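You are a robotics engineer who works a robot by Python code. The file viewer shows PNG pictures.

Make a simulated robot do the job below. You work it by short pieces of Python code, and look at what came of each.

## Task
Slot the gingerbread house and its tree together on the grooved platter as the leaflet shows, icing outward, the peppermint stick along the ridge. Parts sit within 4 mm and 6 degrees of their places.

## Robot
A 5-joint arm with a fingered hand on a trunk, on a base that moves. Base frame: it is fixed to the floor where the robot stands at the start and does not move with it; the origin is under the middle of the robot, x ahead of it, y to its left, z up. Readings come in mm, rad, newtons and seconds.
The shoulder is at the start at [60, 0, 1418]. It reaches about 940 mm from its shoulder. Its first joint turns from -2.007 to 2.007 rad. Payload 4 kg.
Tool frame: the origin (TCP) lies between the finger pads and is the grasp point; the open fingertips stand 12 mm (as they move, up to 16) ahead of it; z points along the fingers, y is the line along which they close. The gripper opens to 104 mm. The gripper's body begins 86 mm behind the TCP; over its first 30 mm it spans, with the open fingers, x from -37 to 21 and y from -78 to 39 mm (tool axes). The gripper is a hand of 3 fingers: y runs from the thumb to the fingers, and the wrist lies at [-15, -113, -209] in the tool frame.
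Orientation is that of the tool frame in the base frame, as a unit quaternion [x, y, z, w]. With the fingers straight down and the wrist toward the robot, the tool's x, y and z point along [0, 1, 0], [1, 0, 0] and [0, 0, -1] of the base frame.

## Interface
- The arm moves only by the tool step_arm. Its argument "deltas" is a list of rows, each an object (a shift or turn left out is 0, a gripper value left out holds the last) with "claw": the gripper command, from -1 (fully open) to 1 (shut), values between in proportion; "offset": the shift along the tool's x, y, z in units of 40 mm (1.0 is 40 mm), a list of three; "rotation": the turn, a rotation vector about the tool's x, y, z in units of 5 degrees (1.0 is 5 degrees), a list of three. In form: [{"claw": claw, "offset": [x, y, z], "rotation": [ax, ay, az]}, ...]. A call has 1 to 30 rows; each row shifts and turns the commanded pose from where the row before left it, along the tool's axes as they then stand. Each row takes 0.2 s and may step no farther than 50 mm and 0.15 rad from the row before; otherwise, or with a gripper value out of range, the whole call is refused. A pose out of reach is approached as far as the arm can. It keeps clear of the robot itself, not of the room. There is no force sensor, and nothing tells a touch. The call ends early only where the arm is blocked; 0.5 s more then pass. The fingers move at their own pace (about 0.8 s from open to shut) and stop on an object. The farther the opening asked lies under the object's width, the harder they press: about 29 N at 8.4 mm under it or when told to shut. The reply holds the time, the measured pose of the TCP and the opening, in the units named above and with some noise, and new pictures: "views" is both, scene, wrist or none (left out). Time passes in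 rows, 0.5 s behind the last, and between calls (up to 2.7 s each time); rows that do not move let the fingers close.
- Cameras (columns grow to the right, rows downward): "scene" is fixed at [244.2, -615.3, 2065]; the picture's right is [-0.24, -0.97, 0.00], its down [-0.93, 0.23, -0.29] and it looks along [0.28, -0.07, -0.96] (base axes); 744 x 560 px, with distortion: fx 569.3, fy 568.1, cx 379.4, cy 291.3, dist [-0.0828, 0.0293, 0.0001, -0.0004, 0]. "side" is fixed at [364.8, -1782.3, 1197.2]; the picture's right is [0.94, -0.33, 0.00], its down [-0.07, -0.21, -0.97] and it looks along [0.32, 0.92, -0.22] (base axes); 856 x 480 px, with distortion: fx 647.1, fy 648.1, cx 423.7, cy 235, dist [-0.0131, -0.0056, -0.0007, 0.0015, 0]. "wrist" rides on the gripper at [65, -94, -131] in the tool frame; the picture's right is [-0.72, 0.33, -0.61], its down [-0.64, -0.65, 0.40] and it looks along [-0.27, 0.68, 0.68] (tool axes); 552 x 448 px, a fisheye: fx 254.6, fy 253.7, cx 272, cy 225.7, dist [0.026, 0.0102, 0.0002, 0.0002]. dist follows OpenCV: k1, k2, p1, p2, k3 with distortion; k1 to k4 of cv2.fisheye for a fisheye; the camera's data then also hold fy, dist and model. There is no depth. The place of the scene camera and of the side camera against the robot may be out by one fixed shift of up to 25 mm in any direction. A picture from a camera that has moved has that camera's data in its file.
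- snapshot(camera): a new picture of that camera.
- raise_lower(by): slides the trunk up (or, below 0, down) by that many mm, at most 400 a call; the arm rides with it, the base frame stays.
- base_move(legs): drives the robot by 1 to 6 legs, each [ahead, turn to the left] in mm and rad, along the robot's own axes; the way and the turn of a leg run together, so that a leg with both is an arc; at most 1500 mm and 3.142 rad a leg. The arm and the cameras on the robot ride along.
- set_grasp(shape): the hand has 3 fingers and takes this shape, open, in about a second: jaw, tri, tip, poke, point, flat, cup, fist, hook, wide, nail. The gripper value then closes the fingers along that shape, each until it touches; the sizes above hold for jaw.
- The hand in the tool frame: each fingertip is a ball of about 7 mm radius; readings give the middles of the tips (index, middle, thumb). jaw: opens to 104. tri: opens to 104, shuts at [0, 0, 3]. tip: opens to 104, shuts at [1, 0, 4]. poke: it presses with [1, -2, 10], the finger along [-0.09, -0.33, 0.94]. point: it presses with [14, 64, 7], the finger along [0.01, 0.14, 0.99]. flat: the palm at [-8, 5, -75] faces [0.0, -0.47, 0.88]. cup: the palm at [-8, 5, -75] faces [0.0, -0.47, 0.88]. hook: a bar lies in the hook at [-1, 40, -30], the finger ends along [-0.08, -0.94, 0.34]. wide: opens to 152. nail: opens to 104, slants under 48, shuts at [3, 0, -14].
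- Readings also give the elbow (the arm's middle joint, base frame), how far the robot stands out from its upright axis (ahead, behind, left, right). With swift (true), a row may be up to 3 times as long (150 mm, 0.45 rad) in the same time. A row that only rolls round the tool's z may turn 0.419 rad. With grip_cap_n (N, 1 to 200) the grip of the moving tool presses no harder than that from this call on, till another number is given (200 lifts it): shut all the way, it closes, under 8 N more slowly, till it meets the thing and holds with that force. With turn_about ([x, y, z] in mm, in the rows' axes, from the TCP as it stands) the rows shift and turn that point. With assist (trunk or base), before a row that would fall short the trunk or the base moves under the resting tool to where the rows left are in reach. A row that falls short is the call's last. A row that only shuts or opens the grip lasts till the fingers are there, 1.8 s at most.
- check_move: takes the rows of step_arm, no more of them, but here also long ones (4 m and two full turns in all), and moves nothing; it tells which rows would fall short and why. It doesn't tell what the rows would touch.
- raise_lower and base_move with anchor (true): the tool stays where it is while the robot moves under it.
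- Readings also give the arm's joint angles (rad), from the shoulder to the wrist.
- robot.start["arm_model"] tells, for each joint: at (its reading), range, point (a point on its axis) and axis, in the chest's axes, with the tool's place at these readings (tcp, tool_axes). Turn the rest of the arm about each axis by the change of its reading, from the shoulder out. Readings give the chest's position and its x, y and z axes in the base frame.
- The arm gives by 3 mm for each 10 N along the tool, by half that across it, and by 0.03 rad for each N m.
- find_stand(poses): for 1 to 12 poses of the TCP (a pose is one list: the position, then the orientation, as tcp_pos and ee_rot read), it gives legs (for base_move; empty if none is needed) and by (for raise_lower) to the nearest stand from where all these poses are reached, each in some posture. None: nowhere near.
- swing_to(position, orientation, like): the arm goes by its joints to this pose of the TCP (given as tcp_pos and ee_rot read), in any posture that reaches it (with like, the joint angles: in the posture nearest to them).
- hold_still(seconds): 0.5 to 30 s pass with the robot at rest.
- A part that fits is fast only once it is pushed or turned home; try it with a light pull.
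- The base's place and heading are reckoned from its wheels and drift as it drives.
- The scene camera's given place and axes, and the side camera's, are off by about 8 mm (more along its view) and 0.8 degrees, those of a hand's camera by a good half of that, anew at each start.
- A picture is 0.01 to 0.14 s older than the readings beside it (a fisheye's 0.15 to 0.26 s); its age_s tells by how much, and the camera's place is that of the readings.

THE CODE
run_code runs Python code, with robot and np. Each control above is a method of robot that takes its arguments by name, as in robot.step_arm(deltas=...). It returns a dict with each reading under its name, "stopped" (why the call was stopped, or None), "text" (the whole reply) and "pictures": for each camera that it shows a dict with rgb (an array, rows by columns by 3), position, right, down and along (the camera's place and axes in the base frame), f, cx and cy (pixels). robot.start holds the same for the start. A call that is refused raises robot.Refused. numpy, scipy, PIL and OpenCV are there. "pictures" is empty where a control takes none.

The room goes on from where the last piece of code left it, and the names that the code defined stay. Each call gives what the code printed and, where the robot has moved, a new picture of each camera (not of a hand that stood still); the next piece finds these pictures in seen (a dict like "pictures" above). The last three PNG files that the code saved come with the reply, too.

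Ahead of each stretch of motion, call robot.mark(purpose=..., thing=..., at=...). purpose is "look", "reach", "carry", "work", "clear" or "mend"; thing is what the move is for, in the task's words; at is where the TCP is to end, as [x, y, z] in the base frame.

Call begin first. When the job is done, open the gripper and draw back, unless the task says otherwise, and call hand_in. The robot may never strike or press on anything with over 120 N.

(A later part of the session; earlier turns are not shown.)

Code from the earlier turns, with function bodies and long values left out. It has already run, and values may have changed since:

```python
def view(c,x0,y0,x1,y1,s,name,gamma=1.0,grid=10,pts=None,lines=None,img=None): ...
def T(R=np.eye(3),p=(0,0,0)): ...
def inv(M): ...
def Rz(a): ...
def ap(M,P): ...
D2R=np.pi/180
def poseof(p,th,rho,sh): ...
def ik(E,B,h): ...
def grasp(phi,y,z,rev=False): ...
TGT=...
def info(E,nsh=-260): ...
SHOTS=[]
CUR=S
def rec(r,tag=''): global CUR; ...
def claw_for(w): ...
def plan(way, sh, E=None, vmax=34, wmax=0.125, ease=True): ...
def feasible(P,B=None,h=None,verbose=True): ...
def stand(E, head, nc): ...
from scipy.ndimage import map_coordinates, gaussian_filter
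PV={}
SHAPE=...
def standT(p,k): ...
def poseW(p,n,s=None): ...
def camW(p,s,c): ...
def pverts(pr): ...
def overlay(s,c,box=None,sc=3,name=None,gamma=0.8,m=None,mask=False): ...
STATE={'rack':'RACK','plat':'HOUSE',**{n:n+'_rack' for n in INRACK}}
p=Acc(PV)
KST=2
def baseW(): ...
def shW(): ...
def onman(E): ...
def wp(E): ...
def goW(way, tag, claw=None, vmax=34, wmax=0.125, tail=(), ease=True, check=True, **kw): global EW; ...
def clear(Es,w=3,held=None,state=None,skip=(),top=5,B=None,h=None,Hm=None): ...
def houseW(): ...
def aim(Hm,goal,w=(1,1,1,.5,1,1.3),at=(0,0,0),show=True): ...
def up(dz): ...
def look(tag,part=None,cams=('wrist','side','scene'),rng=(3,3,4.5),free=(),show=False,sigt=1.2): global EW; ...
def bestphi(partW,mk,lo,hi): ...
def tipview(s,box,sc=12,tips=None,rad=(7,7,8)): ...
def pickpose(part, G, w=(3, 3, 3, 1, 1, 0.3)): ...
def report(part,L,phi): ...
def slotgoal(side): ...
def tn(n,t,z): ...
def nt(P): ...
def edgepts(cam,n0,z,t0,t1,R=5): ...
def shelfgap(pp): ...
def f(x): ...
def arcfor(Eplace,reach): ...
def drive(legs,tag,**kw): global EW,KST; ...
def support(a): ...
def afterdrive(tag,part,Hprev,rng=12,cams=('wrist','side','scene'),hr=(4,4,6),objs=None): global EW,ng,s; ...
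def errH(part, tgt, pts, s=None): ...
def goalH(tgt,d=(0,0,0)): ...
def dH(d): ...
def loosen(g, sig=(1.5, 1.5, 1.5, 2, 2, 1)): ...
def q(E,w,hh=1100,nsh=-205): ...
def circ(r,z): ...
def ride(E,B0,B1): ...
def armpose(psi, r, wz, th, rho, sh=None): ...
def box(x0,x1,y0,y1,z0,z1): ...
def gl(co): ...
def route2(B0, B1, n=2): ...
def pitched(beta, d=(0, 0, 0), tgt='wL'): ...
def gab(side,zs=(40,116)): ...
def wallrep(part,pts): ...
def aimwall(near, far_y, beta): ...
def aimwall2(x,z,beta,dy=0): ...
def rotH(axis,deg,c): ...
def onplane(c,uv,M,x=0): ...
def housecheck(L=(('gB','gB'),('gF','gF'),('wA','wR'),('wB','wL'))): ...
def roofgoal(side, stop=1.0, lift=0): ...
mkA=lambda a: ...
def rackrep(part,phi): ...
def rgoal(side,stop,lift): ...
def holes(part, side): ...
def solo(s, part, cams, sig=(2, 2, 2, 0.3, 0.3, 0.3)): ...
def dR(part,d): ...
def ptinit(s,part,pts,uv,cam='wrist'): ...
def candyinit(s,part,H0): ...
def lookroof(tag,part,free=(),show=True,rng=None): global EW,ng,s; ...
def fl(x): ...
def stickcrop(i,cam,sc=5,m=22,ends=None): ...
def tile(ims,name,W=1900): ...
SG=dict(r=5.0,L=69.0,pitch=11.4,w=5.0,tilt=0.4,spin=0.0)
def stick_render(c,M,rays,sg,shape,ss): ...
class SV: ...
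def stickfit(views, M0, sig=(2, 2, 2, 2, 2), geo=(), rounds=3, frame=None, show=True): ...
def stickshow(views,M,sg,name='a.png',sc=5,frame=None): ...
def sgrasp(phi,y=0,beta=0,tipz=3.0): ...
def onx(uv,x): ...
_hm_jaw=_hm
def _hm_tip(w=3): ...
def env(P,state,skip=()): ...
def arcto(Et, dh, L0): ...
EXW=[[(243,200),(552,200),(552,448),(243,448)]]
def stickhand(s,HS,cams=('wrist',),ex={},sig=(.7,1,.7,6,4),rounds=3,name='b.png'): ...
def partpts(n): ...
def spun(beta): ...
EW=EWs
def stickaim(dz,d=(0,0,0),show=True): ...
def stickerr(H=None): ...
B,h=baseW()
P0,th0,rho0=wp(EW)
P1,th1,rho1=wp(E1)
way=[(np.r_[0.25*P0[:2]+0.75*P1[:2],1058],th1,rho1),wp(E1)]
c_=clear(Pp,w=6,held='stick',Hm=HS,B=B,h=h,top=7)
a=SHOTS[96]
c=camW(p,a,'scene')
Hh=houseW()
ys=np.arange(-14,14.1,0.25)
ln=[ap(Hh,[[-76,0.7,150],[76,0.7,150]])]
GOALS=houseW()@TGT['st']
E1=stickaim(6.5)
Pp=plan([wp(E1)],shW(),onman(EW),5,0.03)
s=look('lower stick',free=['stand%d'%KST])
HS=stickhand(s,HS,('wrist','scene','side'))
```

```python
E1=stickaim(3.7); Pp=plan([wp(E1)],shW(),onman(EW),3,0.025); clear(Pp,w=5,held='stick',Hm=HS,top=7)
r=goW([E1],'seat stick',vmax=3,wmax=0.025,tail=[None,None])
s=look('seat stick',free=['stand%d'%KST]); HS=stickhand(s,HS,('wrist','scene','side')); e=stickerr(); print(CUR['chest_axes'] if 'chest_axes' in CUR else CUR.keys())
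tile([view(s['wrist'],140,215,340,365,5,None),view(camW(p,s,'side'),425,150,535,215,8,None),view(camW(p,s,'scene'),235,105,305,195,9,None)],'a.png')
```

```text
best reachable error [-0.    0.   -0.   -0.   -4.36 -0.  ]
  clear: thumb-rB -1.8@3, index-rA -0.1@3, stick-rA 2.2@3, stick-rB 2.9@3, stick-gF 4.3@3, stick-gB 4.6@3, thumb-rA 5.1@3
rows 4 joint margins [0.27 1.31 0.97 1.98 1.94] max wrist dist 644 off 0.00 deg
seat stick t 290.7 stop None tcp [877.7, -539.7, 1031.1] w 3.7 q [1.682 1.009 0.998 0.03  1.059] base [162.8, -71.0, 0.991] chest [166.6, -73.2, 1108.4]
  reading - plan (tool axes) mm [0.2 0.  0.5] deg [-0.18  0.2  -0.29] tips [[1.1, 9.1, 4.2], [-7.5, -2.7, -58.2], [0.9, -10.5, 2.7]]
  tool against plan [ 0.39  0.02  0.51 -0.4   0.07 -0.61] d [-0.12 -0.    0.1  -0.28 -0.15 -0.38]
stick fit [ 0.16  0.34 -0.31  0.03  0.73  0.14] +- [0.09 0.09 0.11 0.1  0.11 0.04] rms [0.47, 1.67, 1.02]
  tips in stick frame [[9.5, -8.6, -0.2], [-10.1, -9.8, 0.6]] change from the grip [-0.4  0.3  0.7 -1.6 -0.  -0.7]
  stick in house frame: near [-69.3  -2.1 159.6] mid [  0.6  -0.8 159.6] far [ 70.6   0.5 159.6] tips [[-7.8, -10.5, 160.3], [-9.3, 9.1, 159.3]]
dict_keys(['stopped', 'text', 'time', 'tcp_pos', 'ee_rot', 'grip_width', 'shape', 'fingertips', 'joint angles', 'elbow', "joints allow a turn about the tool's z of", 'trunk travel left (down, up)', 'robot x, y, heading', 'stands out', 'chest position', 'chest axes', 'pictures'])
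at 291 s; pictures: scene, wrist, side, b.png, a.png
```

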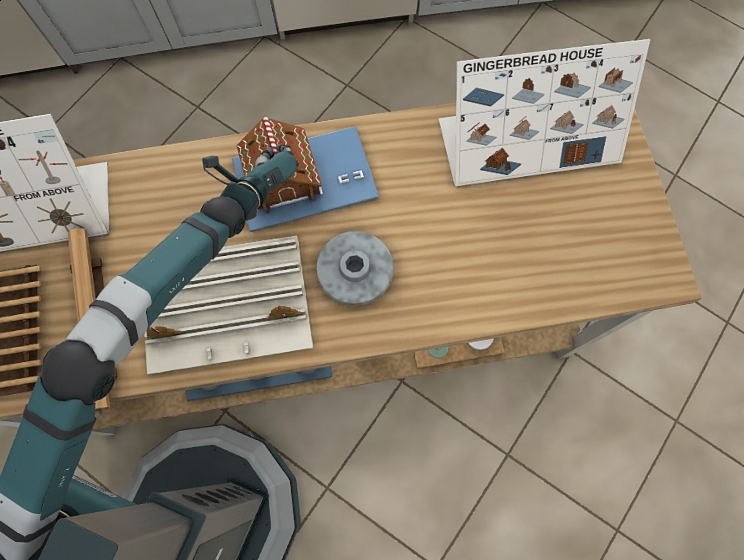

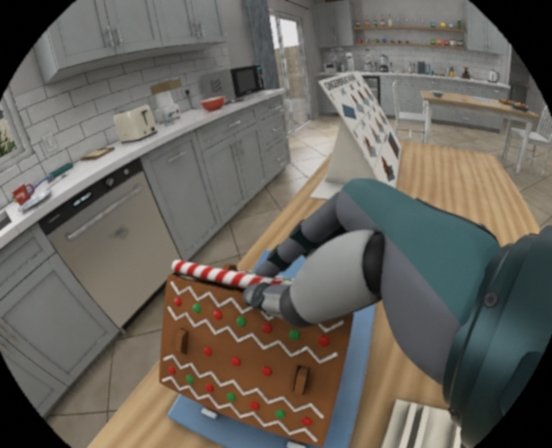

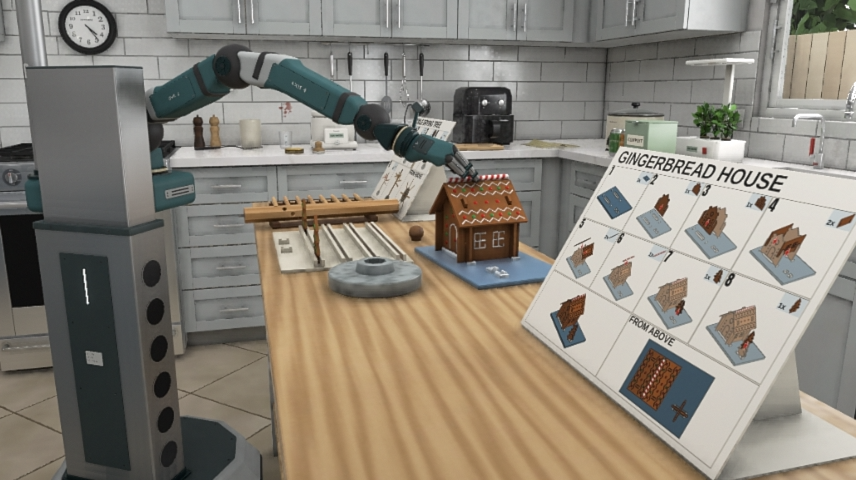

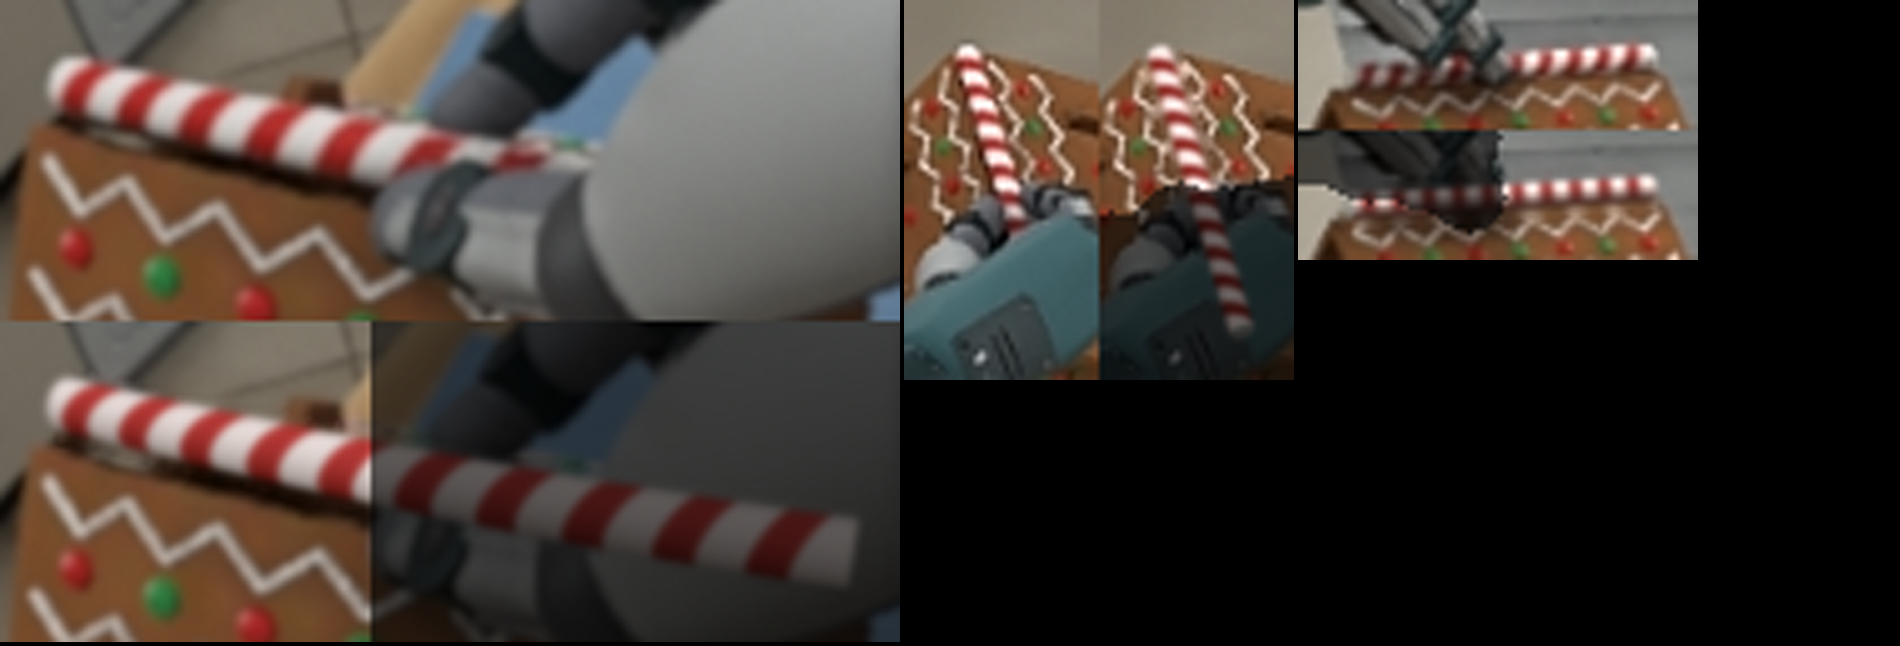

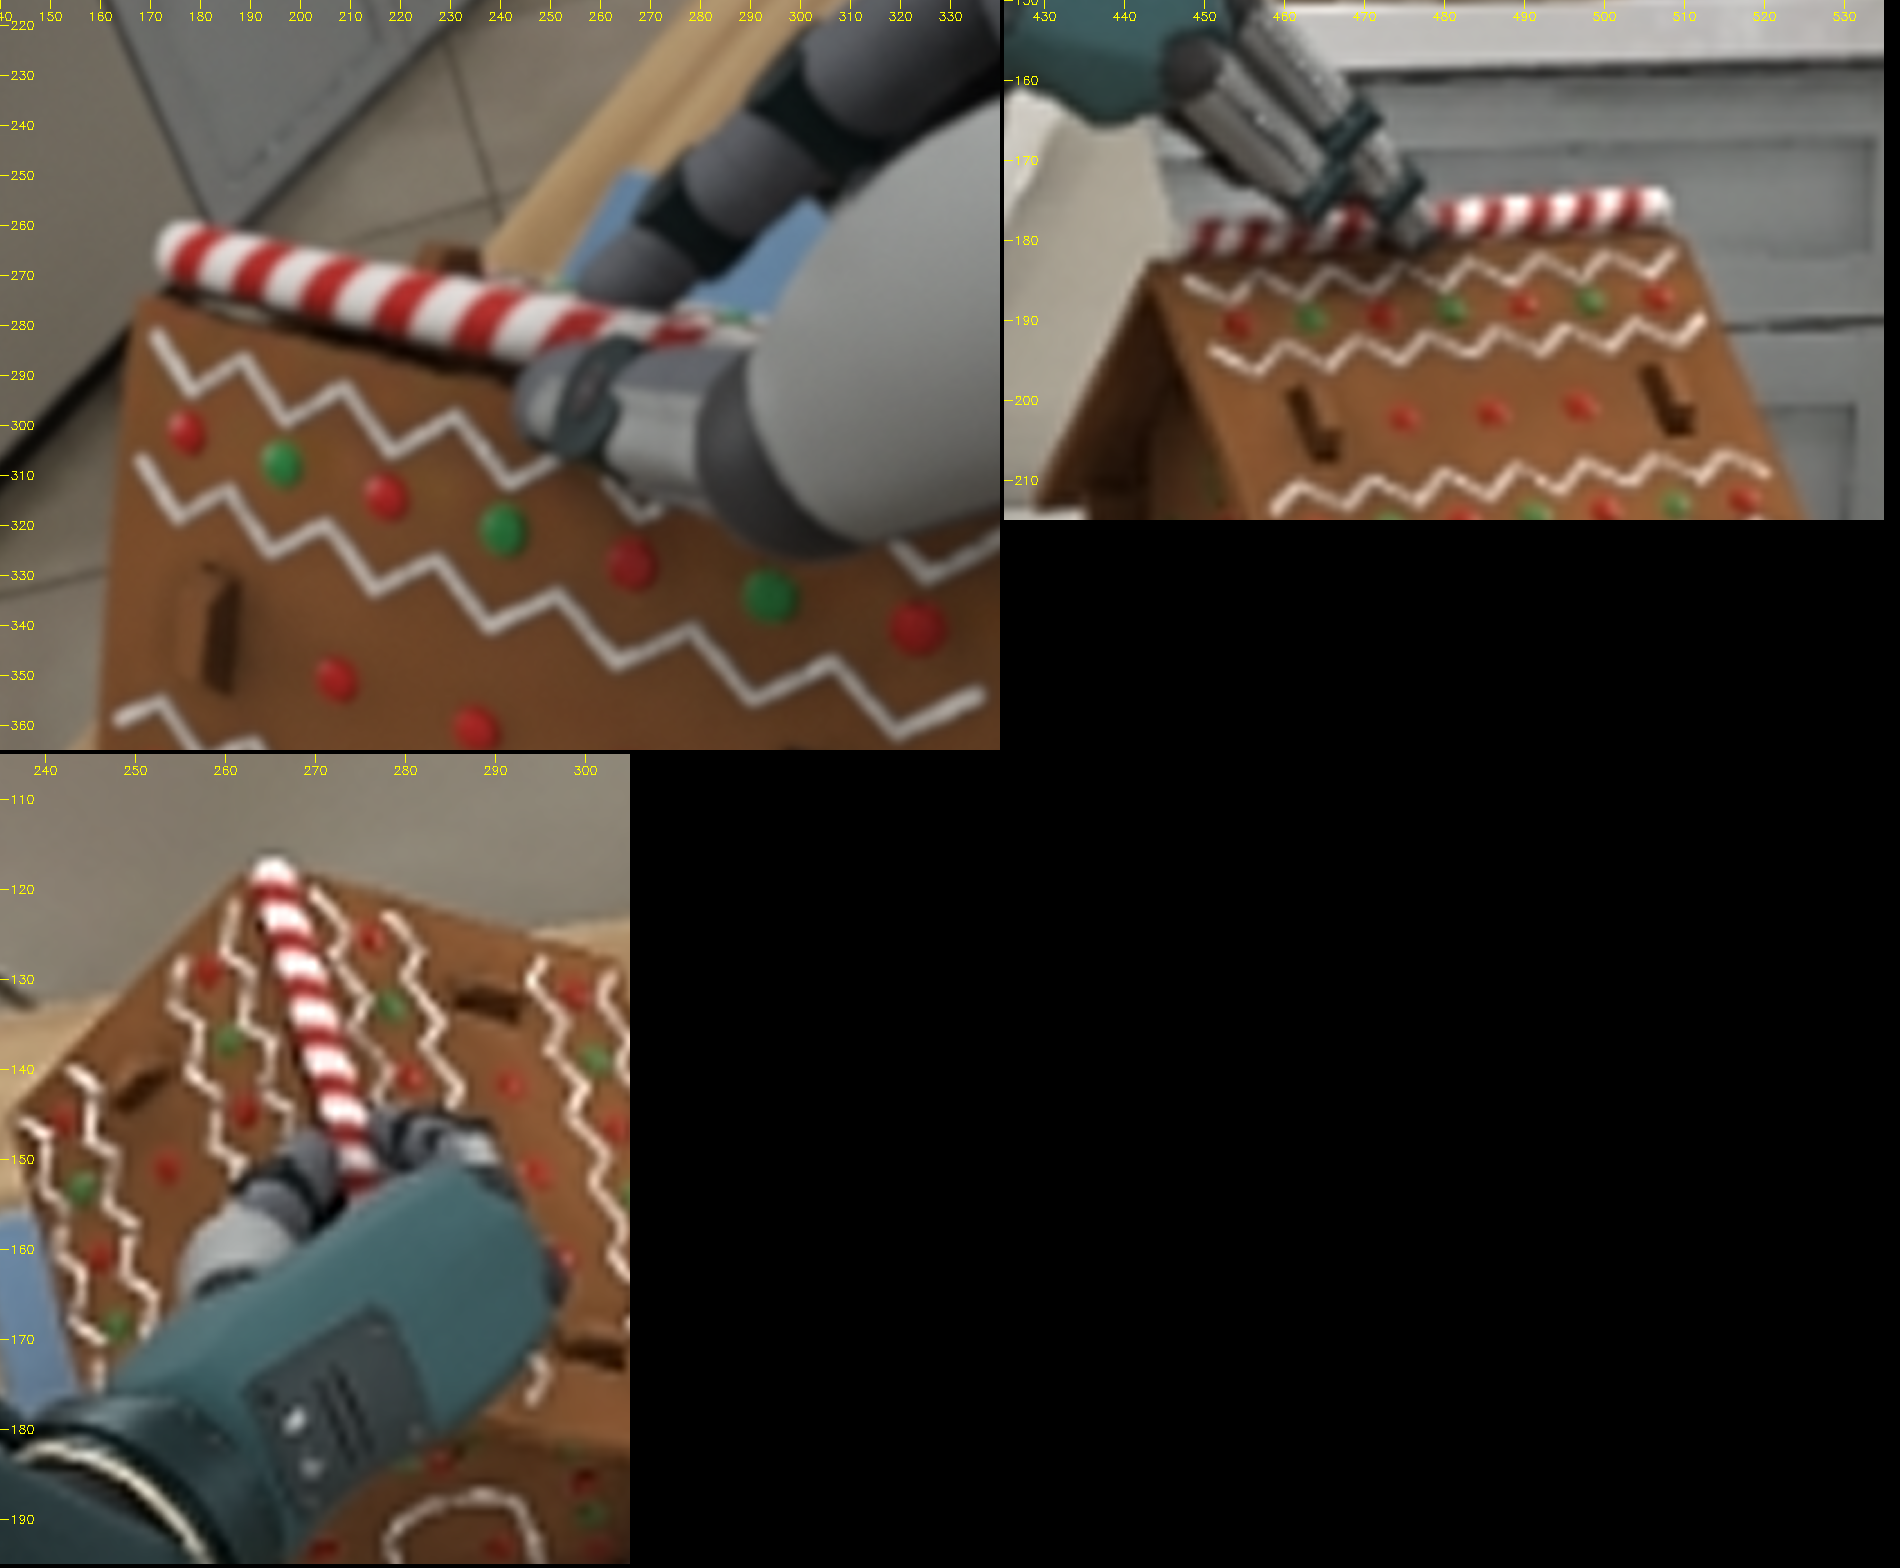

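```python
robot.mark(purpose='clear',thing='peppermint stick',at=[float(a) for a in ap(inv(standT(p,KST)),EW[:3,3]+[-20,0,40])])
r=goW([],'open stick',tail=[claw_for(7),claw_for(11),claw_for(16),None,None])
s=look('open stick')
def stickW(s,M0,cams=('wrist','scene','side'),exw=EXW,sig=(1.5,2,1.5,1,1)):
    VS=[SV(s,c_,M0,extra=exw if c_=='wrist' else None,usemask=(c_!='wrist' or exw is None)) for c_ in cams]
    sp=min(np.arange(0,6.28,0.5),key=lambda a:sum(np.mean(v.res(M0,dict(SG,spin=a))**2) for v in VS)); SG['spin']=sp
    M,sg=stickfit(VS,M0,sig=sig); stickshow(VS,M,sg,'b.png'); print('  stick in house frame',ap(inv(houseW())@M,[[0,-70,0],[0,0,0],[0,70,0]]).round(1).tolist()); return M
MSH=stickW(s,GOALS)
tile([view(s['wrist'],140,215,340,365,5,None),view(camW(p,s,'side'),425,150,535,215,8,None),view(camW(p,s,'scene'),235,105,305,195,9,None)],'a.png')
```

```text
open stick t 292.5 stop None tcp [877.7, -539.8, 1031.1] w 16.2 q [1.682 1.009 0.998 0.03  1.059] base [162.8, -71.0, 0.991] chest [166.7, -73.2, 1108.4]
  reading - plan (tool axes) mm [-0.2  0.1 -0. ] deg [0.22 0.13 0.33] tips [[1.3, 14.3, 4.0], [-8.9, -3.6, -47.9], [-0.1, -16.5, 3.0]]
  tool against plan [-0.02  0.15 -0.03  0.   -0.01  0.03] d [-0.1   0.04  0.05 -0.28 -0.16 -0.35]
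stick fit [-1.42  0.31 -0.3  -0.42  0.03  0.27] +- [0.1  0.1  0.11 0.09 0.12 0.05] rms [0.53, 1.65, 1.3]
  stick in house frame [[-69.5, 1.2, 156.3], [0.5, 1.5, 155.8], [70.5, 1.9, 155.3]]
at 293 s; pictures: scene, wrist, side, b.png, a.png
```

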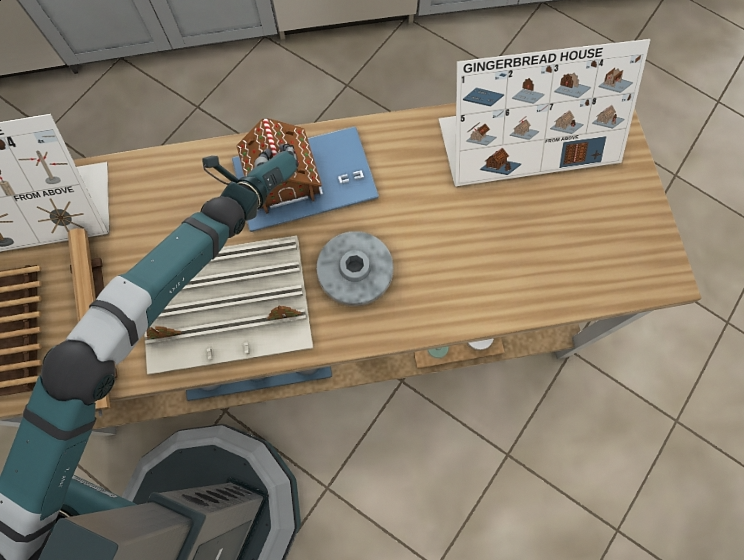

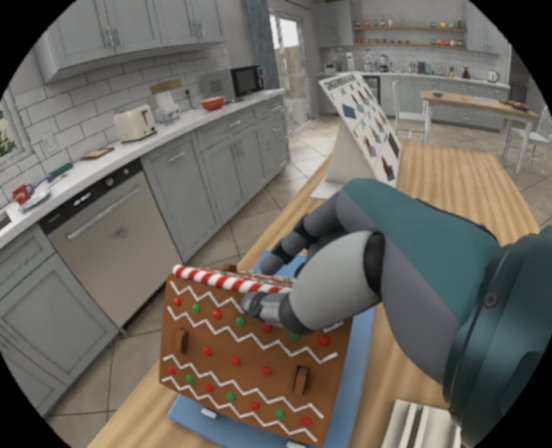

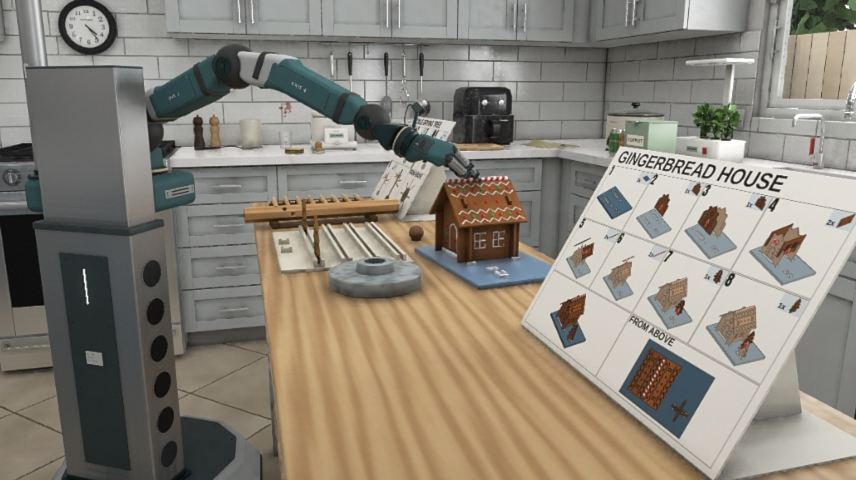

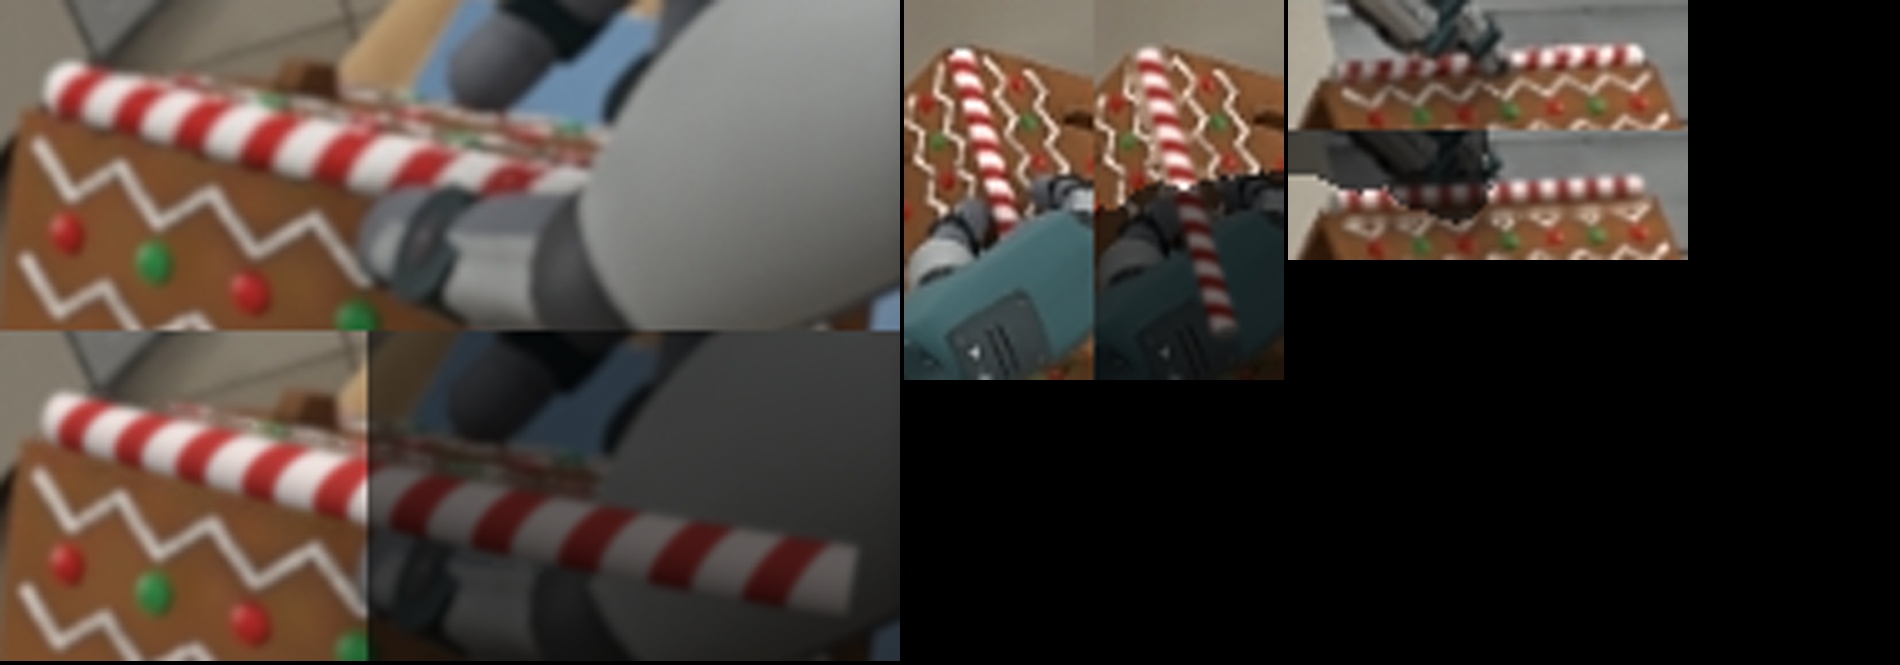

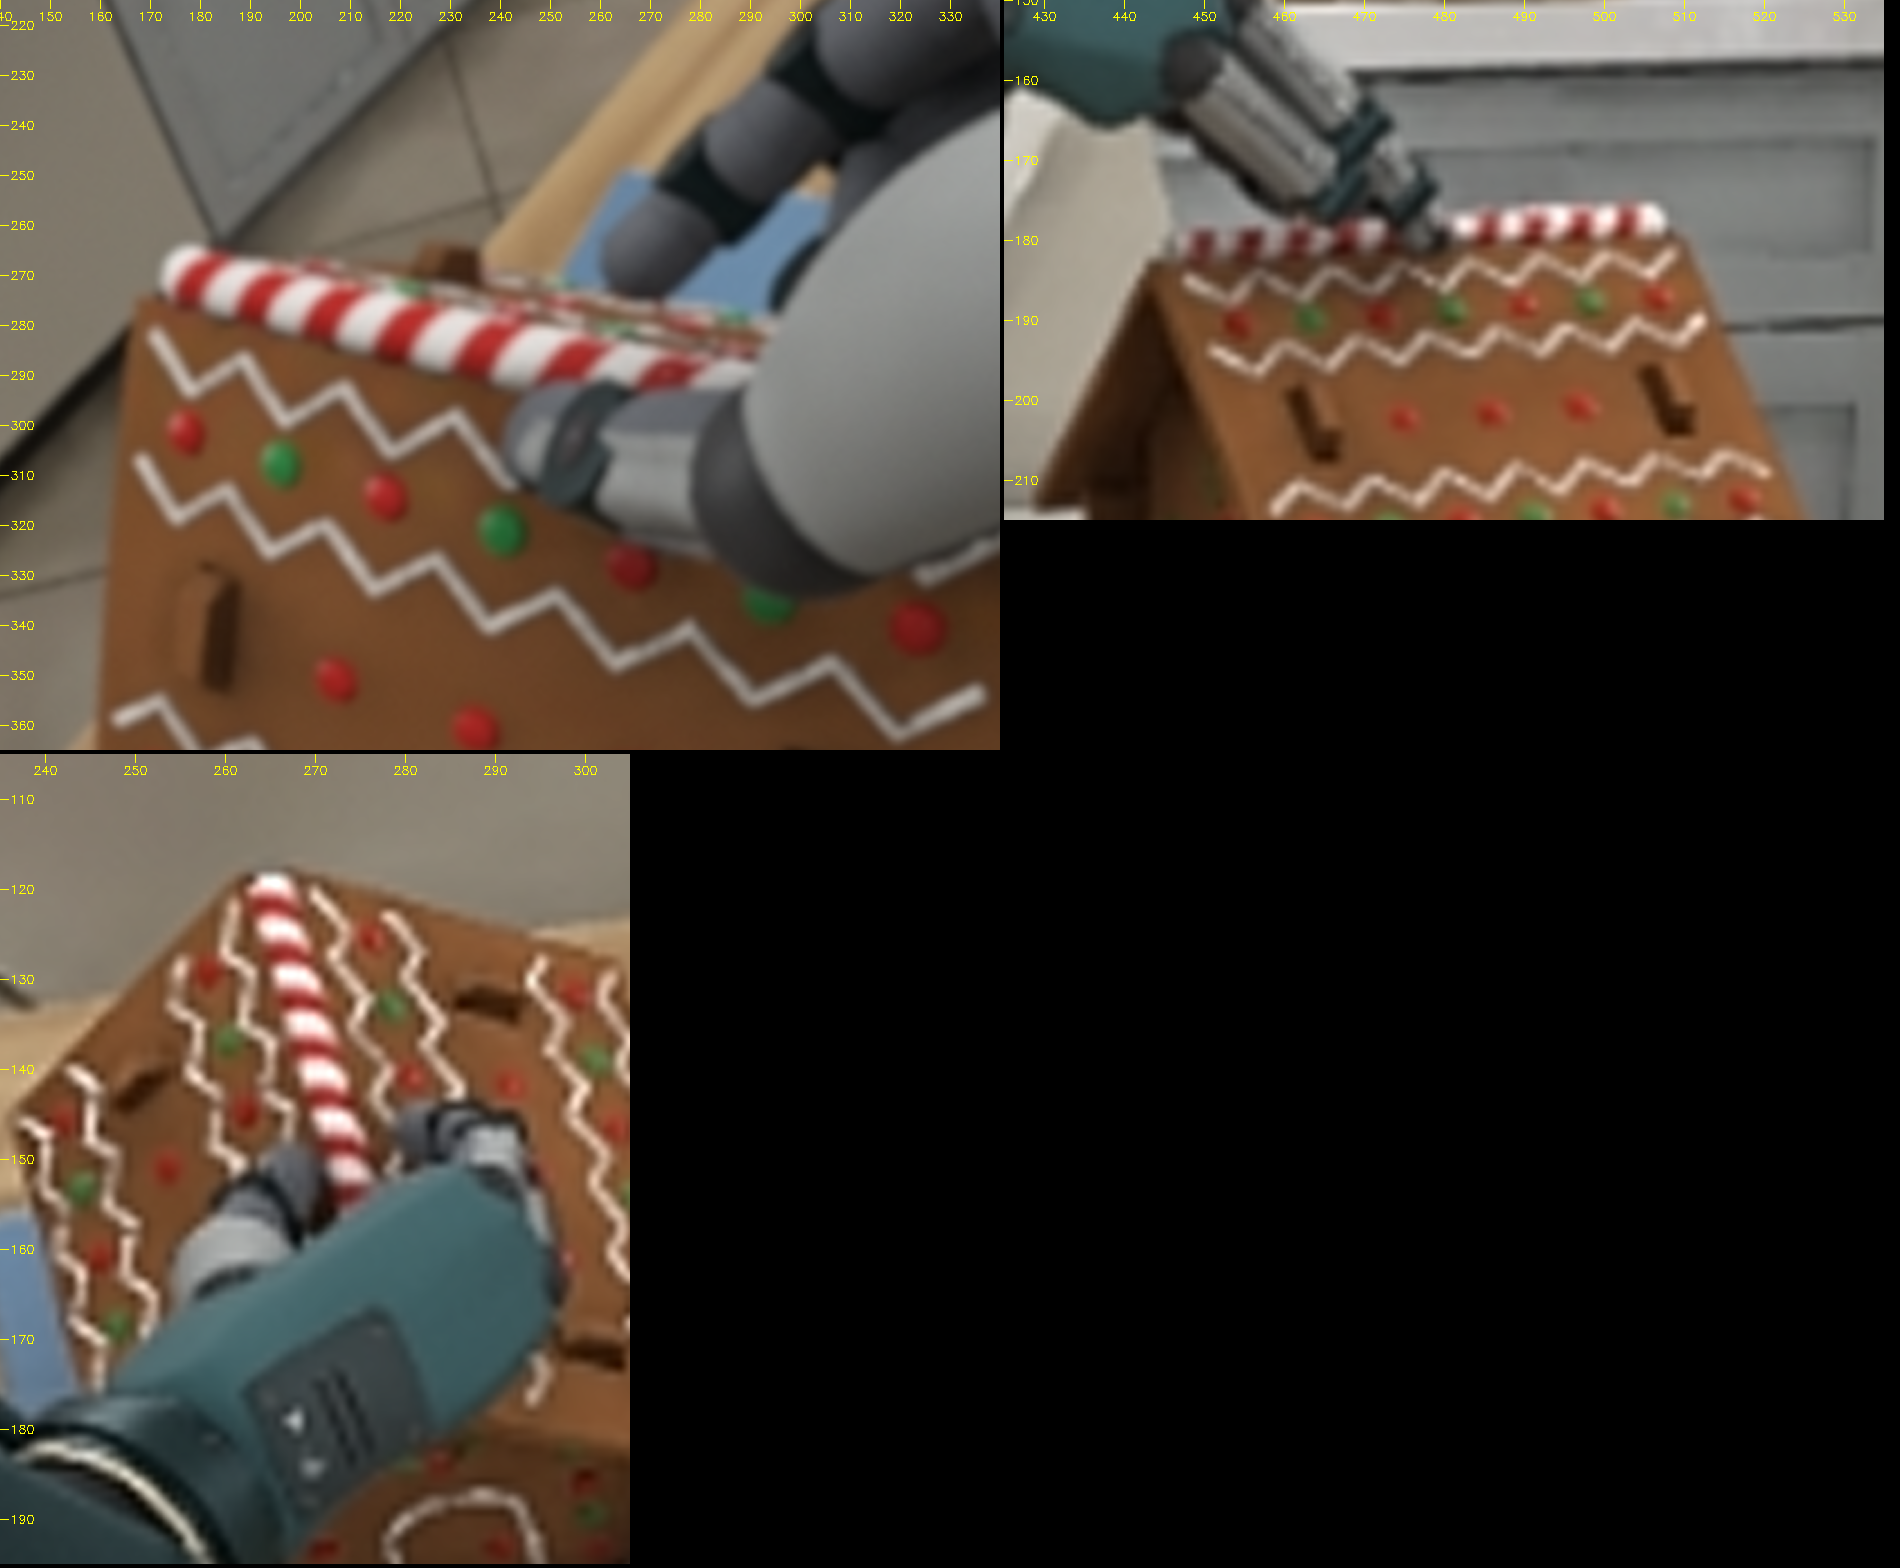

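```python
STK=[ap(MSH,[0,65,0]),ap(MSH,[0,-65,0])]
ts=PV['tstops']; print(ts)
TGT['tA']=T(p=[ts[0],ts[1],0]); TGT['tL']=T(Rz(-np.pi/2),[ts[0],ts[1],0])
B,h=baseW(); _hm=_hm_jaw
MA=poseW(p,'tA_rack'); mkT=lambda a:grasp(a,2,37)
phiA=bestphi(MA,mkT,-45,0); GA=mkT(phiA); EA=MA@GA; print(phiA,ik(EA,B,h),ik(up(45)@EA,B,h),ik(up(110)@EA,B,h)); print(ap(GA,[[6,8,3],[-11,8,1.7],[0,-7,1.7]]).round(1))
clear([EA],w=24,B=B,h=h,top=8)
EAp=houseW()@TGT['tA']@GA; print(info(EAp,-285)); B3=stand(EAp,75*D2R,-300); print(B3,ik(EAp,B3,h))
st_={k:v for k,v in STATE.items() if k!='tA'}; clear([EAp],w=20,state=st_,B=B3,h=h,top=8)
st_={k:v for k,v in STATE.items() if k!='tB'}; st_['tA']=houseW()@TGT['tA']
MB=poseW(p,'tB_rack')
for phi in(45,55,65,75):
    G=grasp(phi,0,0); tp=ap(G,[[6,8,3],[-11,8,1.7],[0,-7,1.7]]); G=T(p=[0,-13.5-tp[:,1].max(),50-tp[:,2].max()])@G; tp=ap(G,[[6,8,3],[-11,8,1.7],[0,-7,1.7]])
    print(phi,tp[:,1:].round(1).tolist())
    for nm,E in(('pick',MB@G),('place',houseW()@TGT['tL']@G)):
        Bq=stand(E,(86 if nm=='pick' else 60)*D2R,-310 if nm=='pick' else -290); print('  ',nm,info(E,-290 if nm=='pick' else -265),end=''); clear([E],w=20,state=st_,B=Bq,h=h,top=6)
```

```text
[ -34.993 -155.195    6.867   21.866   26.06 ]
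-21.476989173859458 (array([ 1.477,  0.292,  2.482, -0.364, -0.58 ]), np.float64(295.9065345082659), np.float64(-2.3714968243556976e-16)) (array([ 1.477,  0.146,  2.473, -0.209, -0.58 ]), np.float64(298.80035915481574), np.float64(-2.3714968243556976e-16)) (array([ 1.477, -0.032,  2.422,  0.019, -0.58 ]), np.float64(314.5115434627764), np.float64(-2.3714968243556976e-16))
[[ 8.   6.5 32. ]
 [ 8.  -8.9 39.4]
 [-7.   1.4 35.4]]
  clear: thumb-tA 8.2@0, index-tA 8.2@0, middle-tA 8.2@0, index-rack 12.3@0, thumb-rack 15.0@0, middle-rack 18.2@0, index-table 29.5@0, palm-tA 29.6@0
psi -22.6 th 138.0 roll  -33.1 reach  627 wrist z 1107 shoulder  188  -416
[ 169.777 -473.13     1.309] (array([ 1.703,  1.007,  1.106,  0.296, -0.578]), np.float64(629.9764435417846), np.float64(-2.421890246528786e-05))
  clear: index-plat 17.2@0, thumb-plat 20.4@0, middle-plat 23.2@0, index-table 32.0@0, index-rA 32.6@0, thumb-table 34.6@0, thumb-rA 35.6@0, palm-rA 37.2@0
45 [[-13.5, 50.0], [-26.4, 38.9], [-18.7, 46.7]]
   pick psi  39.5 th 124.5 roll   59.1 reach  401 wrist z 1053 shoulder  150  -927  clear: middle-rack 17.4@0, thumb-rack 25.4@0, index-rack 29.2@0, middle-table 35.5@0, middle-disc 43.0@0, thumb-table 43.6@0
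   place psi -43.5 th 124.4 roll   59.0 reach  654 wrist z 1055 shoulder  225  -162  clear: index-tA 3.7@0, thumb-tA 8.1@0, middle-tA 15.7@0, middle-plat 26.4@0, thumb-rA 29.5@0, thumb-plat 31.3@0
55 [[-13.5, 50.0], [-24.3, 36.8], [-18.0, 45.8]]
   pick psi  43.7 th 117.4 roll   67.3 reach  432 wrist z 1022 shoulder  146  -991  clear: middle-rack 15.6@0, thumb-rack 24.6@0, index-rack 29.2@0, middle-table 33.6@0, middle-disc 36.0@0, thumb-table 42.8@0
   place psi -39.3 th 117.3 roll   67.2 reach  592 wrist z 1024 shoulder  220  -238  clear: index-tA 3.7@0, thumb-tA 7.4@0, middle-tA 13.4@0, middle-plat 23.7@0, thumb-plat 30.3@0, thumb-rA 31.5@0
65 [[-13.5, 50.0], [-21.9, 35.1], [-17.2, 45.1]]
   pick psi  46.5 th 109.8 roll   74.4 reach  457 wrist z  988 shoulder  143 -1040  clear: middle-rack 14.2@0, thumb-rack 23.9@0, middle-disc 26.5@0, index-rack 29.2@0, palm-disc 30.7@0, middle-table 32.2@0
   place psi -36.4 th 109.7 roll   74.3 reach  554 wrist z  991 shoulder  217  -285  clear: index-tA 3.7@0, thumb-tA 6.6@0, middle-tA 10.8@0, middle-plat 21.2@0, ring-disc 28.9@0, thumb-plat 29.5@0
75 [[-13.5, 50.0], [-19.2, 33.9], [-16.3, 44.5]]
   pick psi  48.3 th 102.0 roll   80.9 reach  475 wrist z  952 shoulder  141 -1072  clear: middle-rack 13.2@0, palm-disc 14.3@0, middle-disc 14.7@0, thumb-rack 23.4@0, index-rack 29.2@0, middle-table 31.1@0
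   place psi -34.7 th 101.9 roll   80.9 reach  533 wrist z  955 shoulder  215  -311  clear: wrist-disc -1.1@0, ring-disc 1.4@0, index-tA 3.7@0, forearm-disc 4.6@0, thumb-tA 5.7@0, middle-tA 8.1@0
at 293 s; pictures: none, as the robot has not moved
```

```python
_hm=_hm_tip
P0,th0,rho0=wp(EW); Eh=EA@T(p=[0,0,-105]); P1,th1,rho1=wp(Eh); print(P1,ik(poseof(P1,th1,rho1,shW()),B,h))
way=[(P0+[-4,0,22],th0,rho0),(P0+[-70,35,42],th0+0.1*(th1-th0),rho0+0.1*(rho1-rho0)),(np.r_[0.2*P0[:2]+0.8*P1[:2],1040],th0+0.8*(th1-th0),rho0+0.8*(rho1-rho0)),(P1,th1,rho1)]
Pp=plan(way,shW(),onman(EW),40,0.125); print(len(Pp)); clear(Pp[:2],w=16,B=B,h=h); c_=clear(Pp[2:],w=16,B=B,h=h); print([ (inv(houseW())@E)[:3,3].round(0).tolist() for E in Pp[:5]])
_hm=_hm_jaw; clear(Pp[-1:],w=104,B=B,h=h); _hm=_hm_tip
```

```text
[ 604.75  -201.572 1002.238] (array([ 1.401, -0.043,  2.479, -0.022, -0.488]), np.float64(296.8817462303005), np.float64(-5.522519280883075e-17))
17
  clear: thumb-stick 12.6@0, thumb-rB 17.7@0, index-stick 17.7@0, index-rA 20.4@0, thumb-rA 22.1@0
  clear: index-stick 39.6@0, index-rB 44.3@0, thumb-tA 47.8@13, index-rA 47.9@0, index-tA 49.1@14
[[-15.0, -1.0, 181.0], [-45.0, 13.0, 198.0], [-77.0, 35.0, 203.0], [-104.0, 63.0, 203.0], [-123.0, 91.0, 201.0]]
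  clear: middle-tA 69.4@0, thumb-tA 70.2@0, index-tA 73.3@0, index-rack 110.0@0, middle-rack 115.3@0
at 293 s; pictures: none, as the robot has not moved
```

```python
robot.mark(purpose='clear',thing='peppermint stick',at=[float(a) for a in ap(inv(standT(p,KST)),Pp[2][:3,3])])
A_=onman(EW); assert feasible(Pp,*baseW())
r=goW(way,'over tA',vmax=40,wmax=0.125,grip_cap_n=200)
robot.mark(purpose='reach',thing='tree half with the top slot',at=[float(a) for a in ap(inv(standT(p,KST)),EA[:3,3])])
r=rec(robot.set_grasp(shape='jaw'),'shape jaw'); _hm=_hm_jaw
s=look('over tA',free=['stand%d'%KST],show=True)
MSH=stickW(s,MSH,cams=('scene','side'))
overlay(s,'wrist',None,2,'a.png')
```

```text
rows 17 joint margins [0.25 0.27 0.09 1.95 1.95] max wrist dist 643 off 0.00 deg
rows 17 joint margins [0.25 0.27 0.09 1.95 1.95] max wrist dist 643 off 0.00 deg
over tA t 296.4 stop None tcp [573.6, -187.8, 1008.0] w 16.2 q [ 1.398 -0.054  2.466  0.007 -0.48 ] base [162.8, -71.0, 0.991] chest [166.6, -73.2, 1108.4]
  reading - plan (tool axes) mm [ 0.8  0.4 -6.2] deg [0.33 0.33 0.12] tips [[1.3, 14.3, 4.0], [-8.9, -3.6, -47.9], [-0.1, -16.5, 3.0]]
shape jaw t 297.3 stop None tcp [572.1, -188.0, 1007.4] w 95.3 q [ 1.396 -0.054  2.466  0.009 -0.476] base [162.8, -71.0, 0.991] chest [166.5, -73.1, 1108.4]
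over tA/wr n873 0.14 | over tA/si n945 0.18 | over tA/sc n1204 0.15
   d_101 [ 0.13 -0.01  0.44 -0.02  0.06  0.01] +- [0.59 0.6  0.46 0.07 0.06 0.11]
   stand16 [36.11  0.85 -0.32  0.01  0.01 -1.89] +- [0.92 1.24 0.42 0.04 0.04 0.12]
  tool against plan [ 1.3  -0.18 -5.73  0.33  0.55  0.16] d [ 0.13 -0.01  0.44 -0.02  0.06  0.01]
stick fit [ 1.47 -1.77  0.2   0.44  0.12 -0.27] +- [0.09 0.15 0.09 0.09 0.1  0.07] rms [1.3, 0.93]
  stick in house frame [[-71.3, -0.4, 156.0], [-1.3, 0.0, 156.0], [68.7, 0.5, 156.0]]
at 298 s; pictures: scene, wrist, side, b.png, a.png
```

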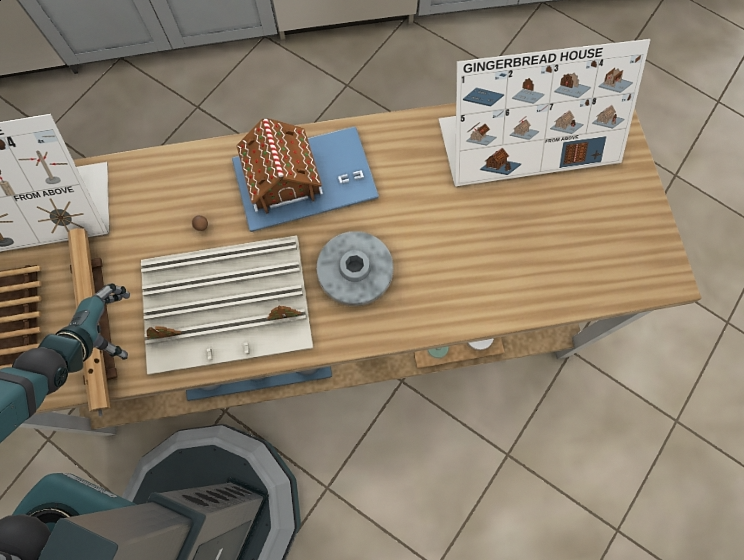

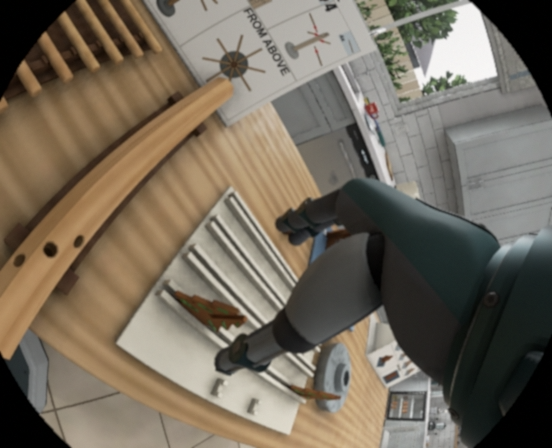

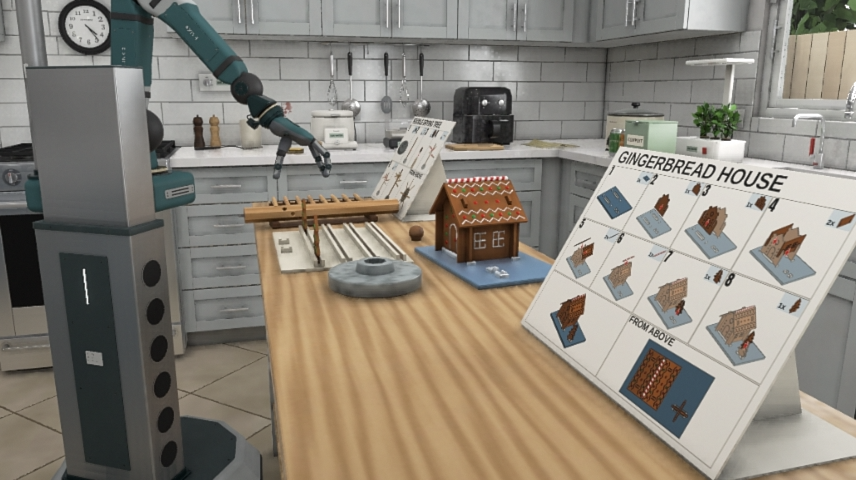

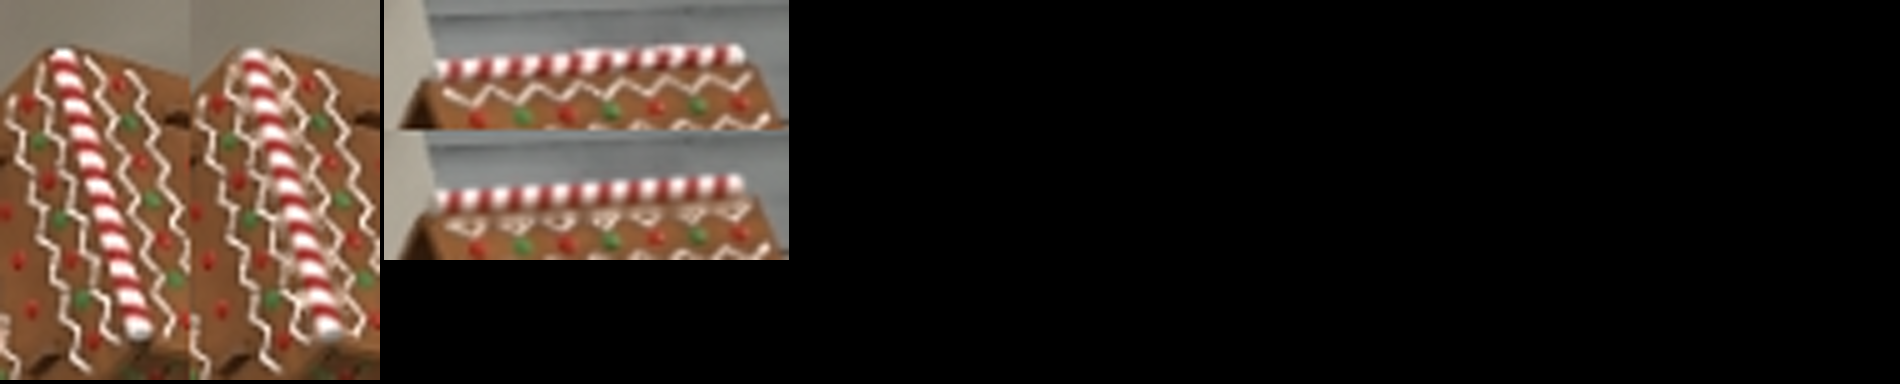

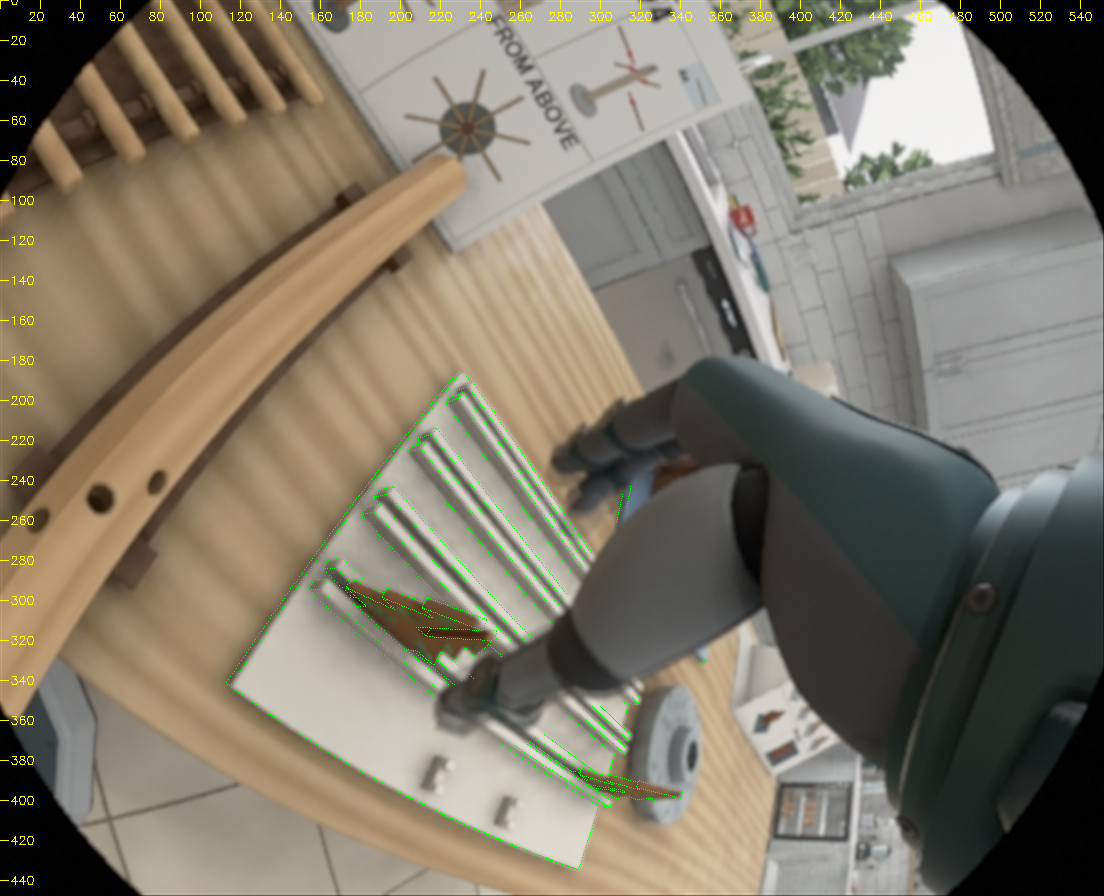

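```python
STK=[ap(MSH,[0,65,0]),ap(MSH,[0,-65,0])]
B,h=baseW(); MA=poseW(p,'tA_rack'); mkT=lambda a:grasp(a,2,36.5); phiA=bestphi(MA,mkT,-45,0); GA=mkT(phiA); EA=pickpose('tA',GA); print(phiA)
way=[EA@T(p=[0,0,-40]),EA]; Pp=plan([wp(a) for a in way],shW(),onman(EW),18); print(len(Pp),[ik(E,B,h)[0][2].round(3) for E in Pp])
c_=clear(Pp,w=24,B=B,h=h); assert c_>6; clear(Pp,w=70,B=B,h=h)
robot.mark(purpose='reach',thing='tree half with the top slot',at=[float(a) for a in ap(inv(standT(p,KST)),EA[:3,3])])
r=goW(way,'down tA',claw=(claw_for(70),claw_for(24)),vmax=18,tail=[None,None])
s=look('down tA',free=['stand%d'%KST,'tA_rack'],show=True); Gr=rackrep('tA',phiA)
overlay(s,'wrist',(130,190,400,420),4,'a.png')
```

```text
best reachable error [ 0.  0.  0. -0. -0.  0.]
-21.417447017127245
8 [np.float64(2.477), np.float64(2.487), np.float64(2.494), np.float64(2.498), np.float64(2.498), np.float64(2.495), np.float64(2.489), np.float64(2.485)]
  clear: thumb-tA 8.1@4, index-tA 8.1@6, middle-tA 8.2@6, index-rack 11.9@7, thumb-rack 14.5@7
  clear: index-rack 10.6@7, middle-rack 16.8@7, middle-tA 25.1@7, thumb-rack 27.2@7, thumb-tA 27.3@7
rows 8 joint margins [0.48 0.28 0.07 1.64 2.42] max wrist dist 297 off 0.00 deg
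down tA t 300.3 stop None tcp [571.5, -227.9, 904.3] w 23.4 q [ 1.475  0.295  2.475 -0.36  -0.576] base [162.8, -71.0, 0.991] chest [166.6, -73.1, 1108.4]
  reading - plan (tool axes) mm [-0.4  0.5  0.4] deg [-0.    0.16  0.24] tips [[6.2, 17.7, 4.1], [-10.7, 18.8, 4.2], [-0.4, -18.2, 2.7]]
down tA/wr n815 0.18 | down tA/si n914 0.19 | down tA/sc n1151 0.15
   d_102 [ 0.02  0.    0.09 -0.02  0.01  0.  ] +- [0.58 0.6  0.46 0.07 0.05 0.11]
   stand16 [36.4  -0.11 -0.07  0.    0.   -1.84] +- [0.91 1.19 0.41 0.04 0.04 0.12]
   tA_rack [ 1.09 -2.48  0.    0.    0.01 -0.13] +- [0.4  0.31 0.   0.   0.54 0.26]
  tool against plan [-0.04  1.55 -0.04  0.01  0.17  0.19] d [ 0.02  0.    0.09 -0.02  0.01  0.  ]
  tips y [ 6.2 -9.1  1.2] z [31.9 39.3 35.3] across 1.78 | in hand [-0.  -0.2 -0.1]
at 300 s; pictures: scene, wrist, side, a.png
```

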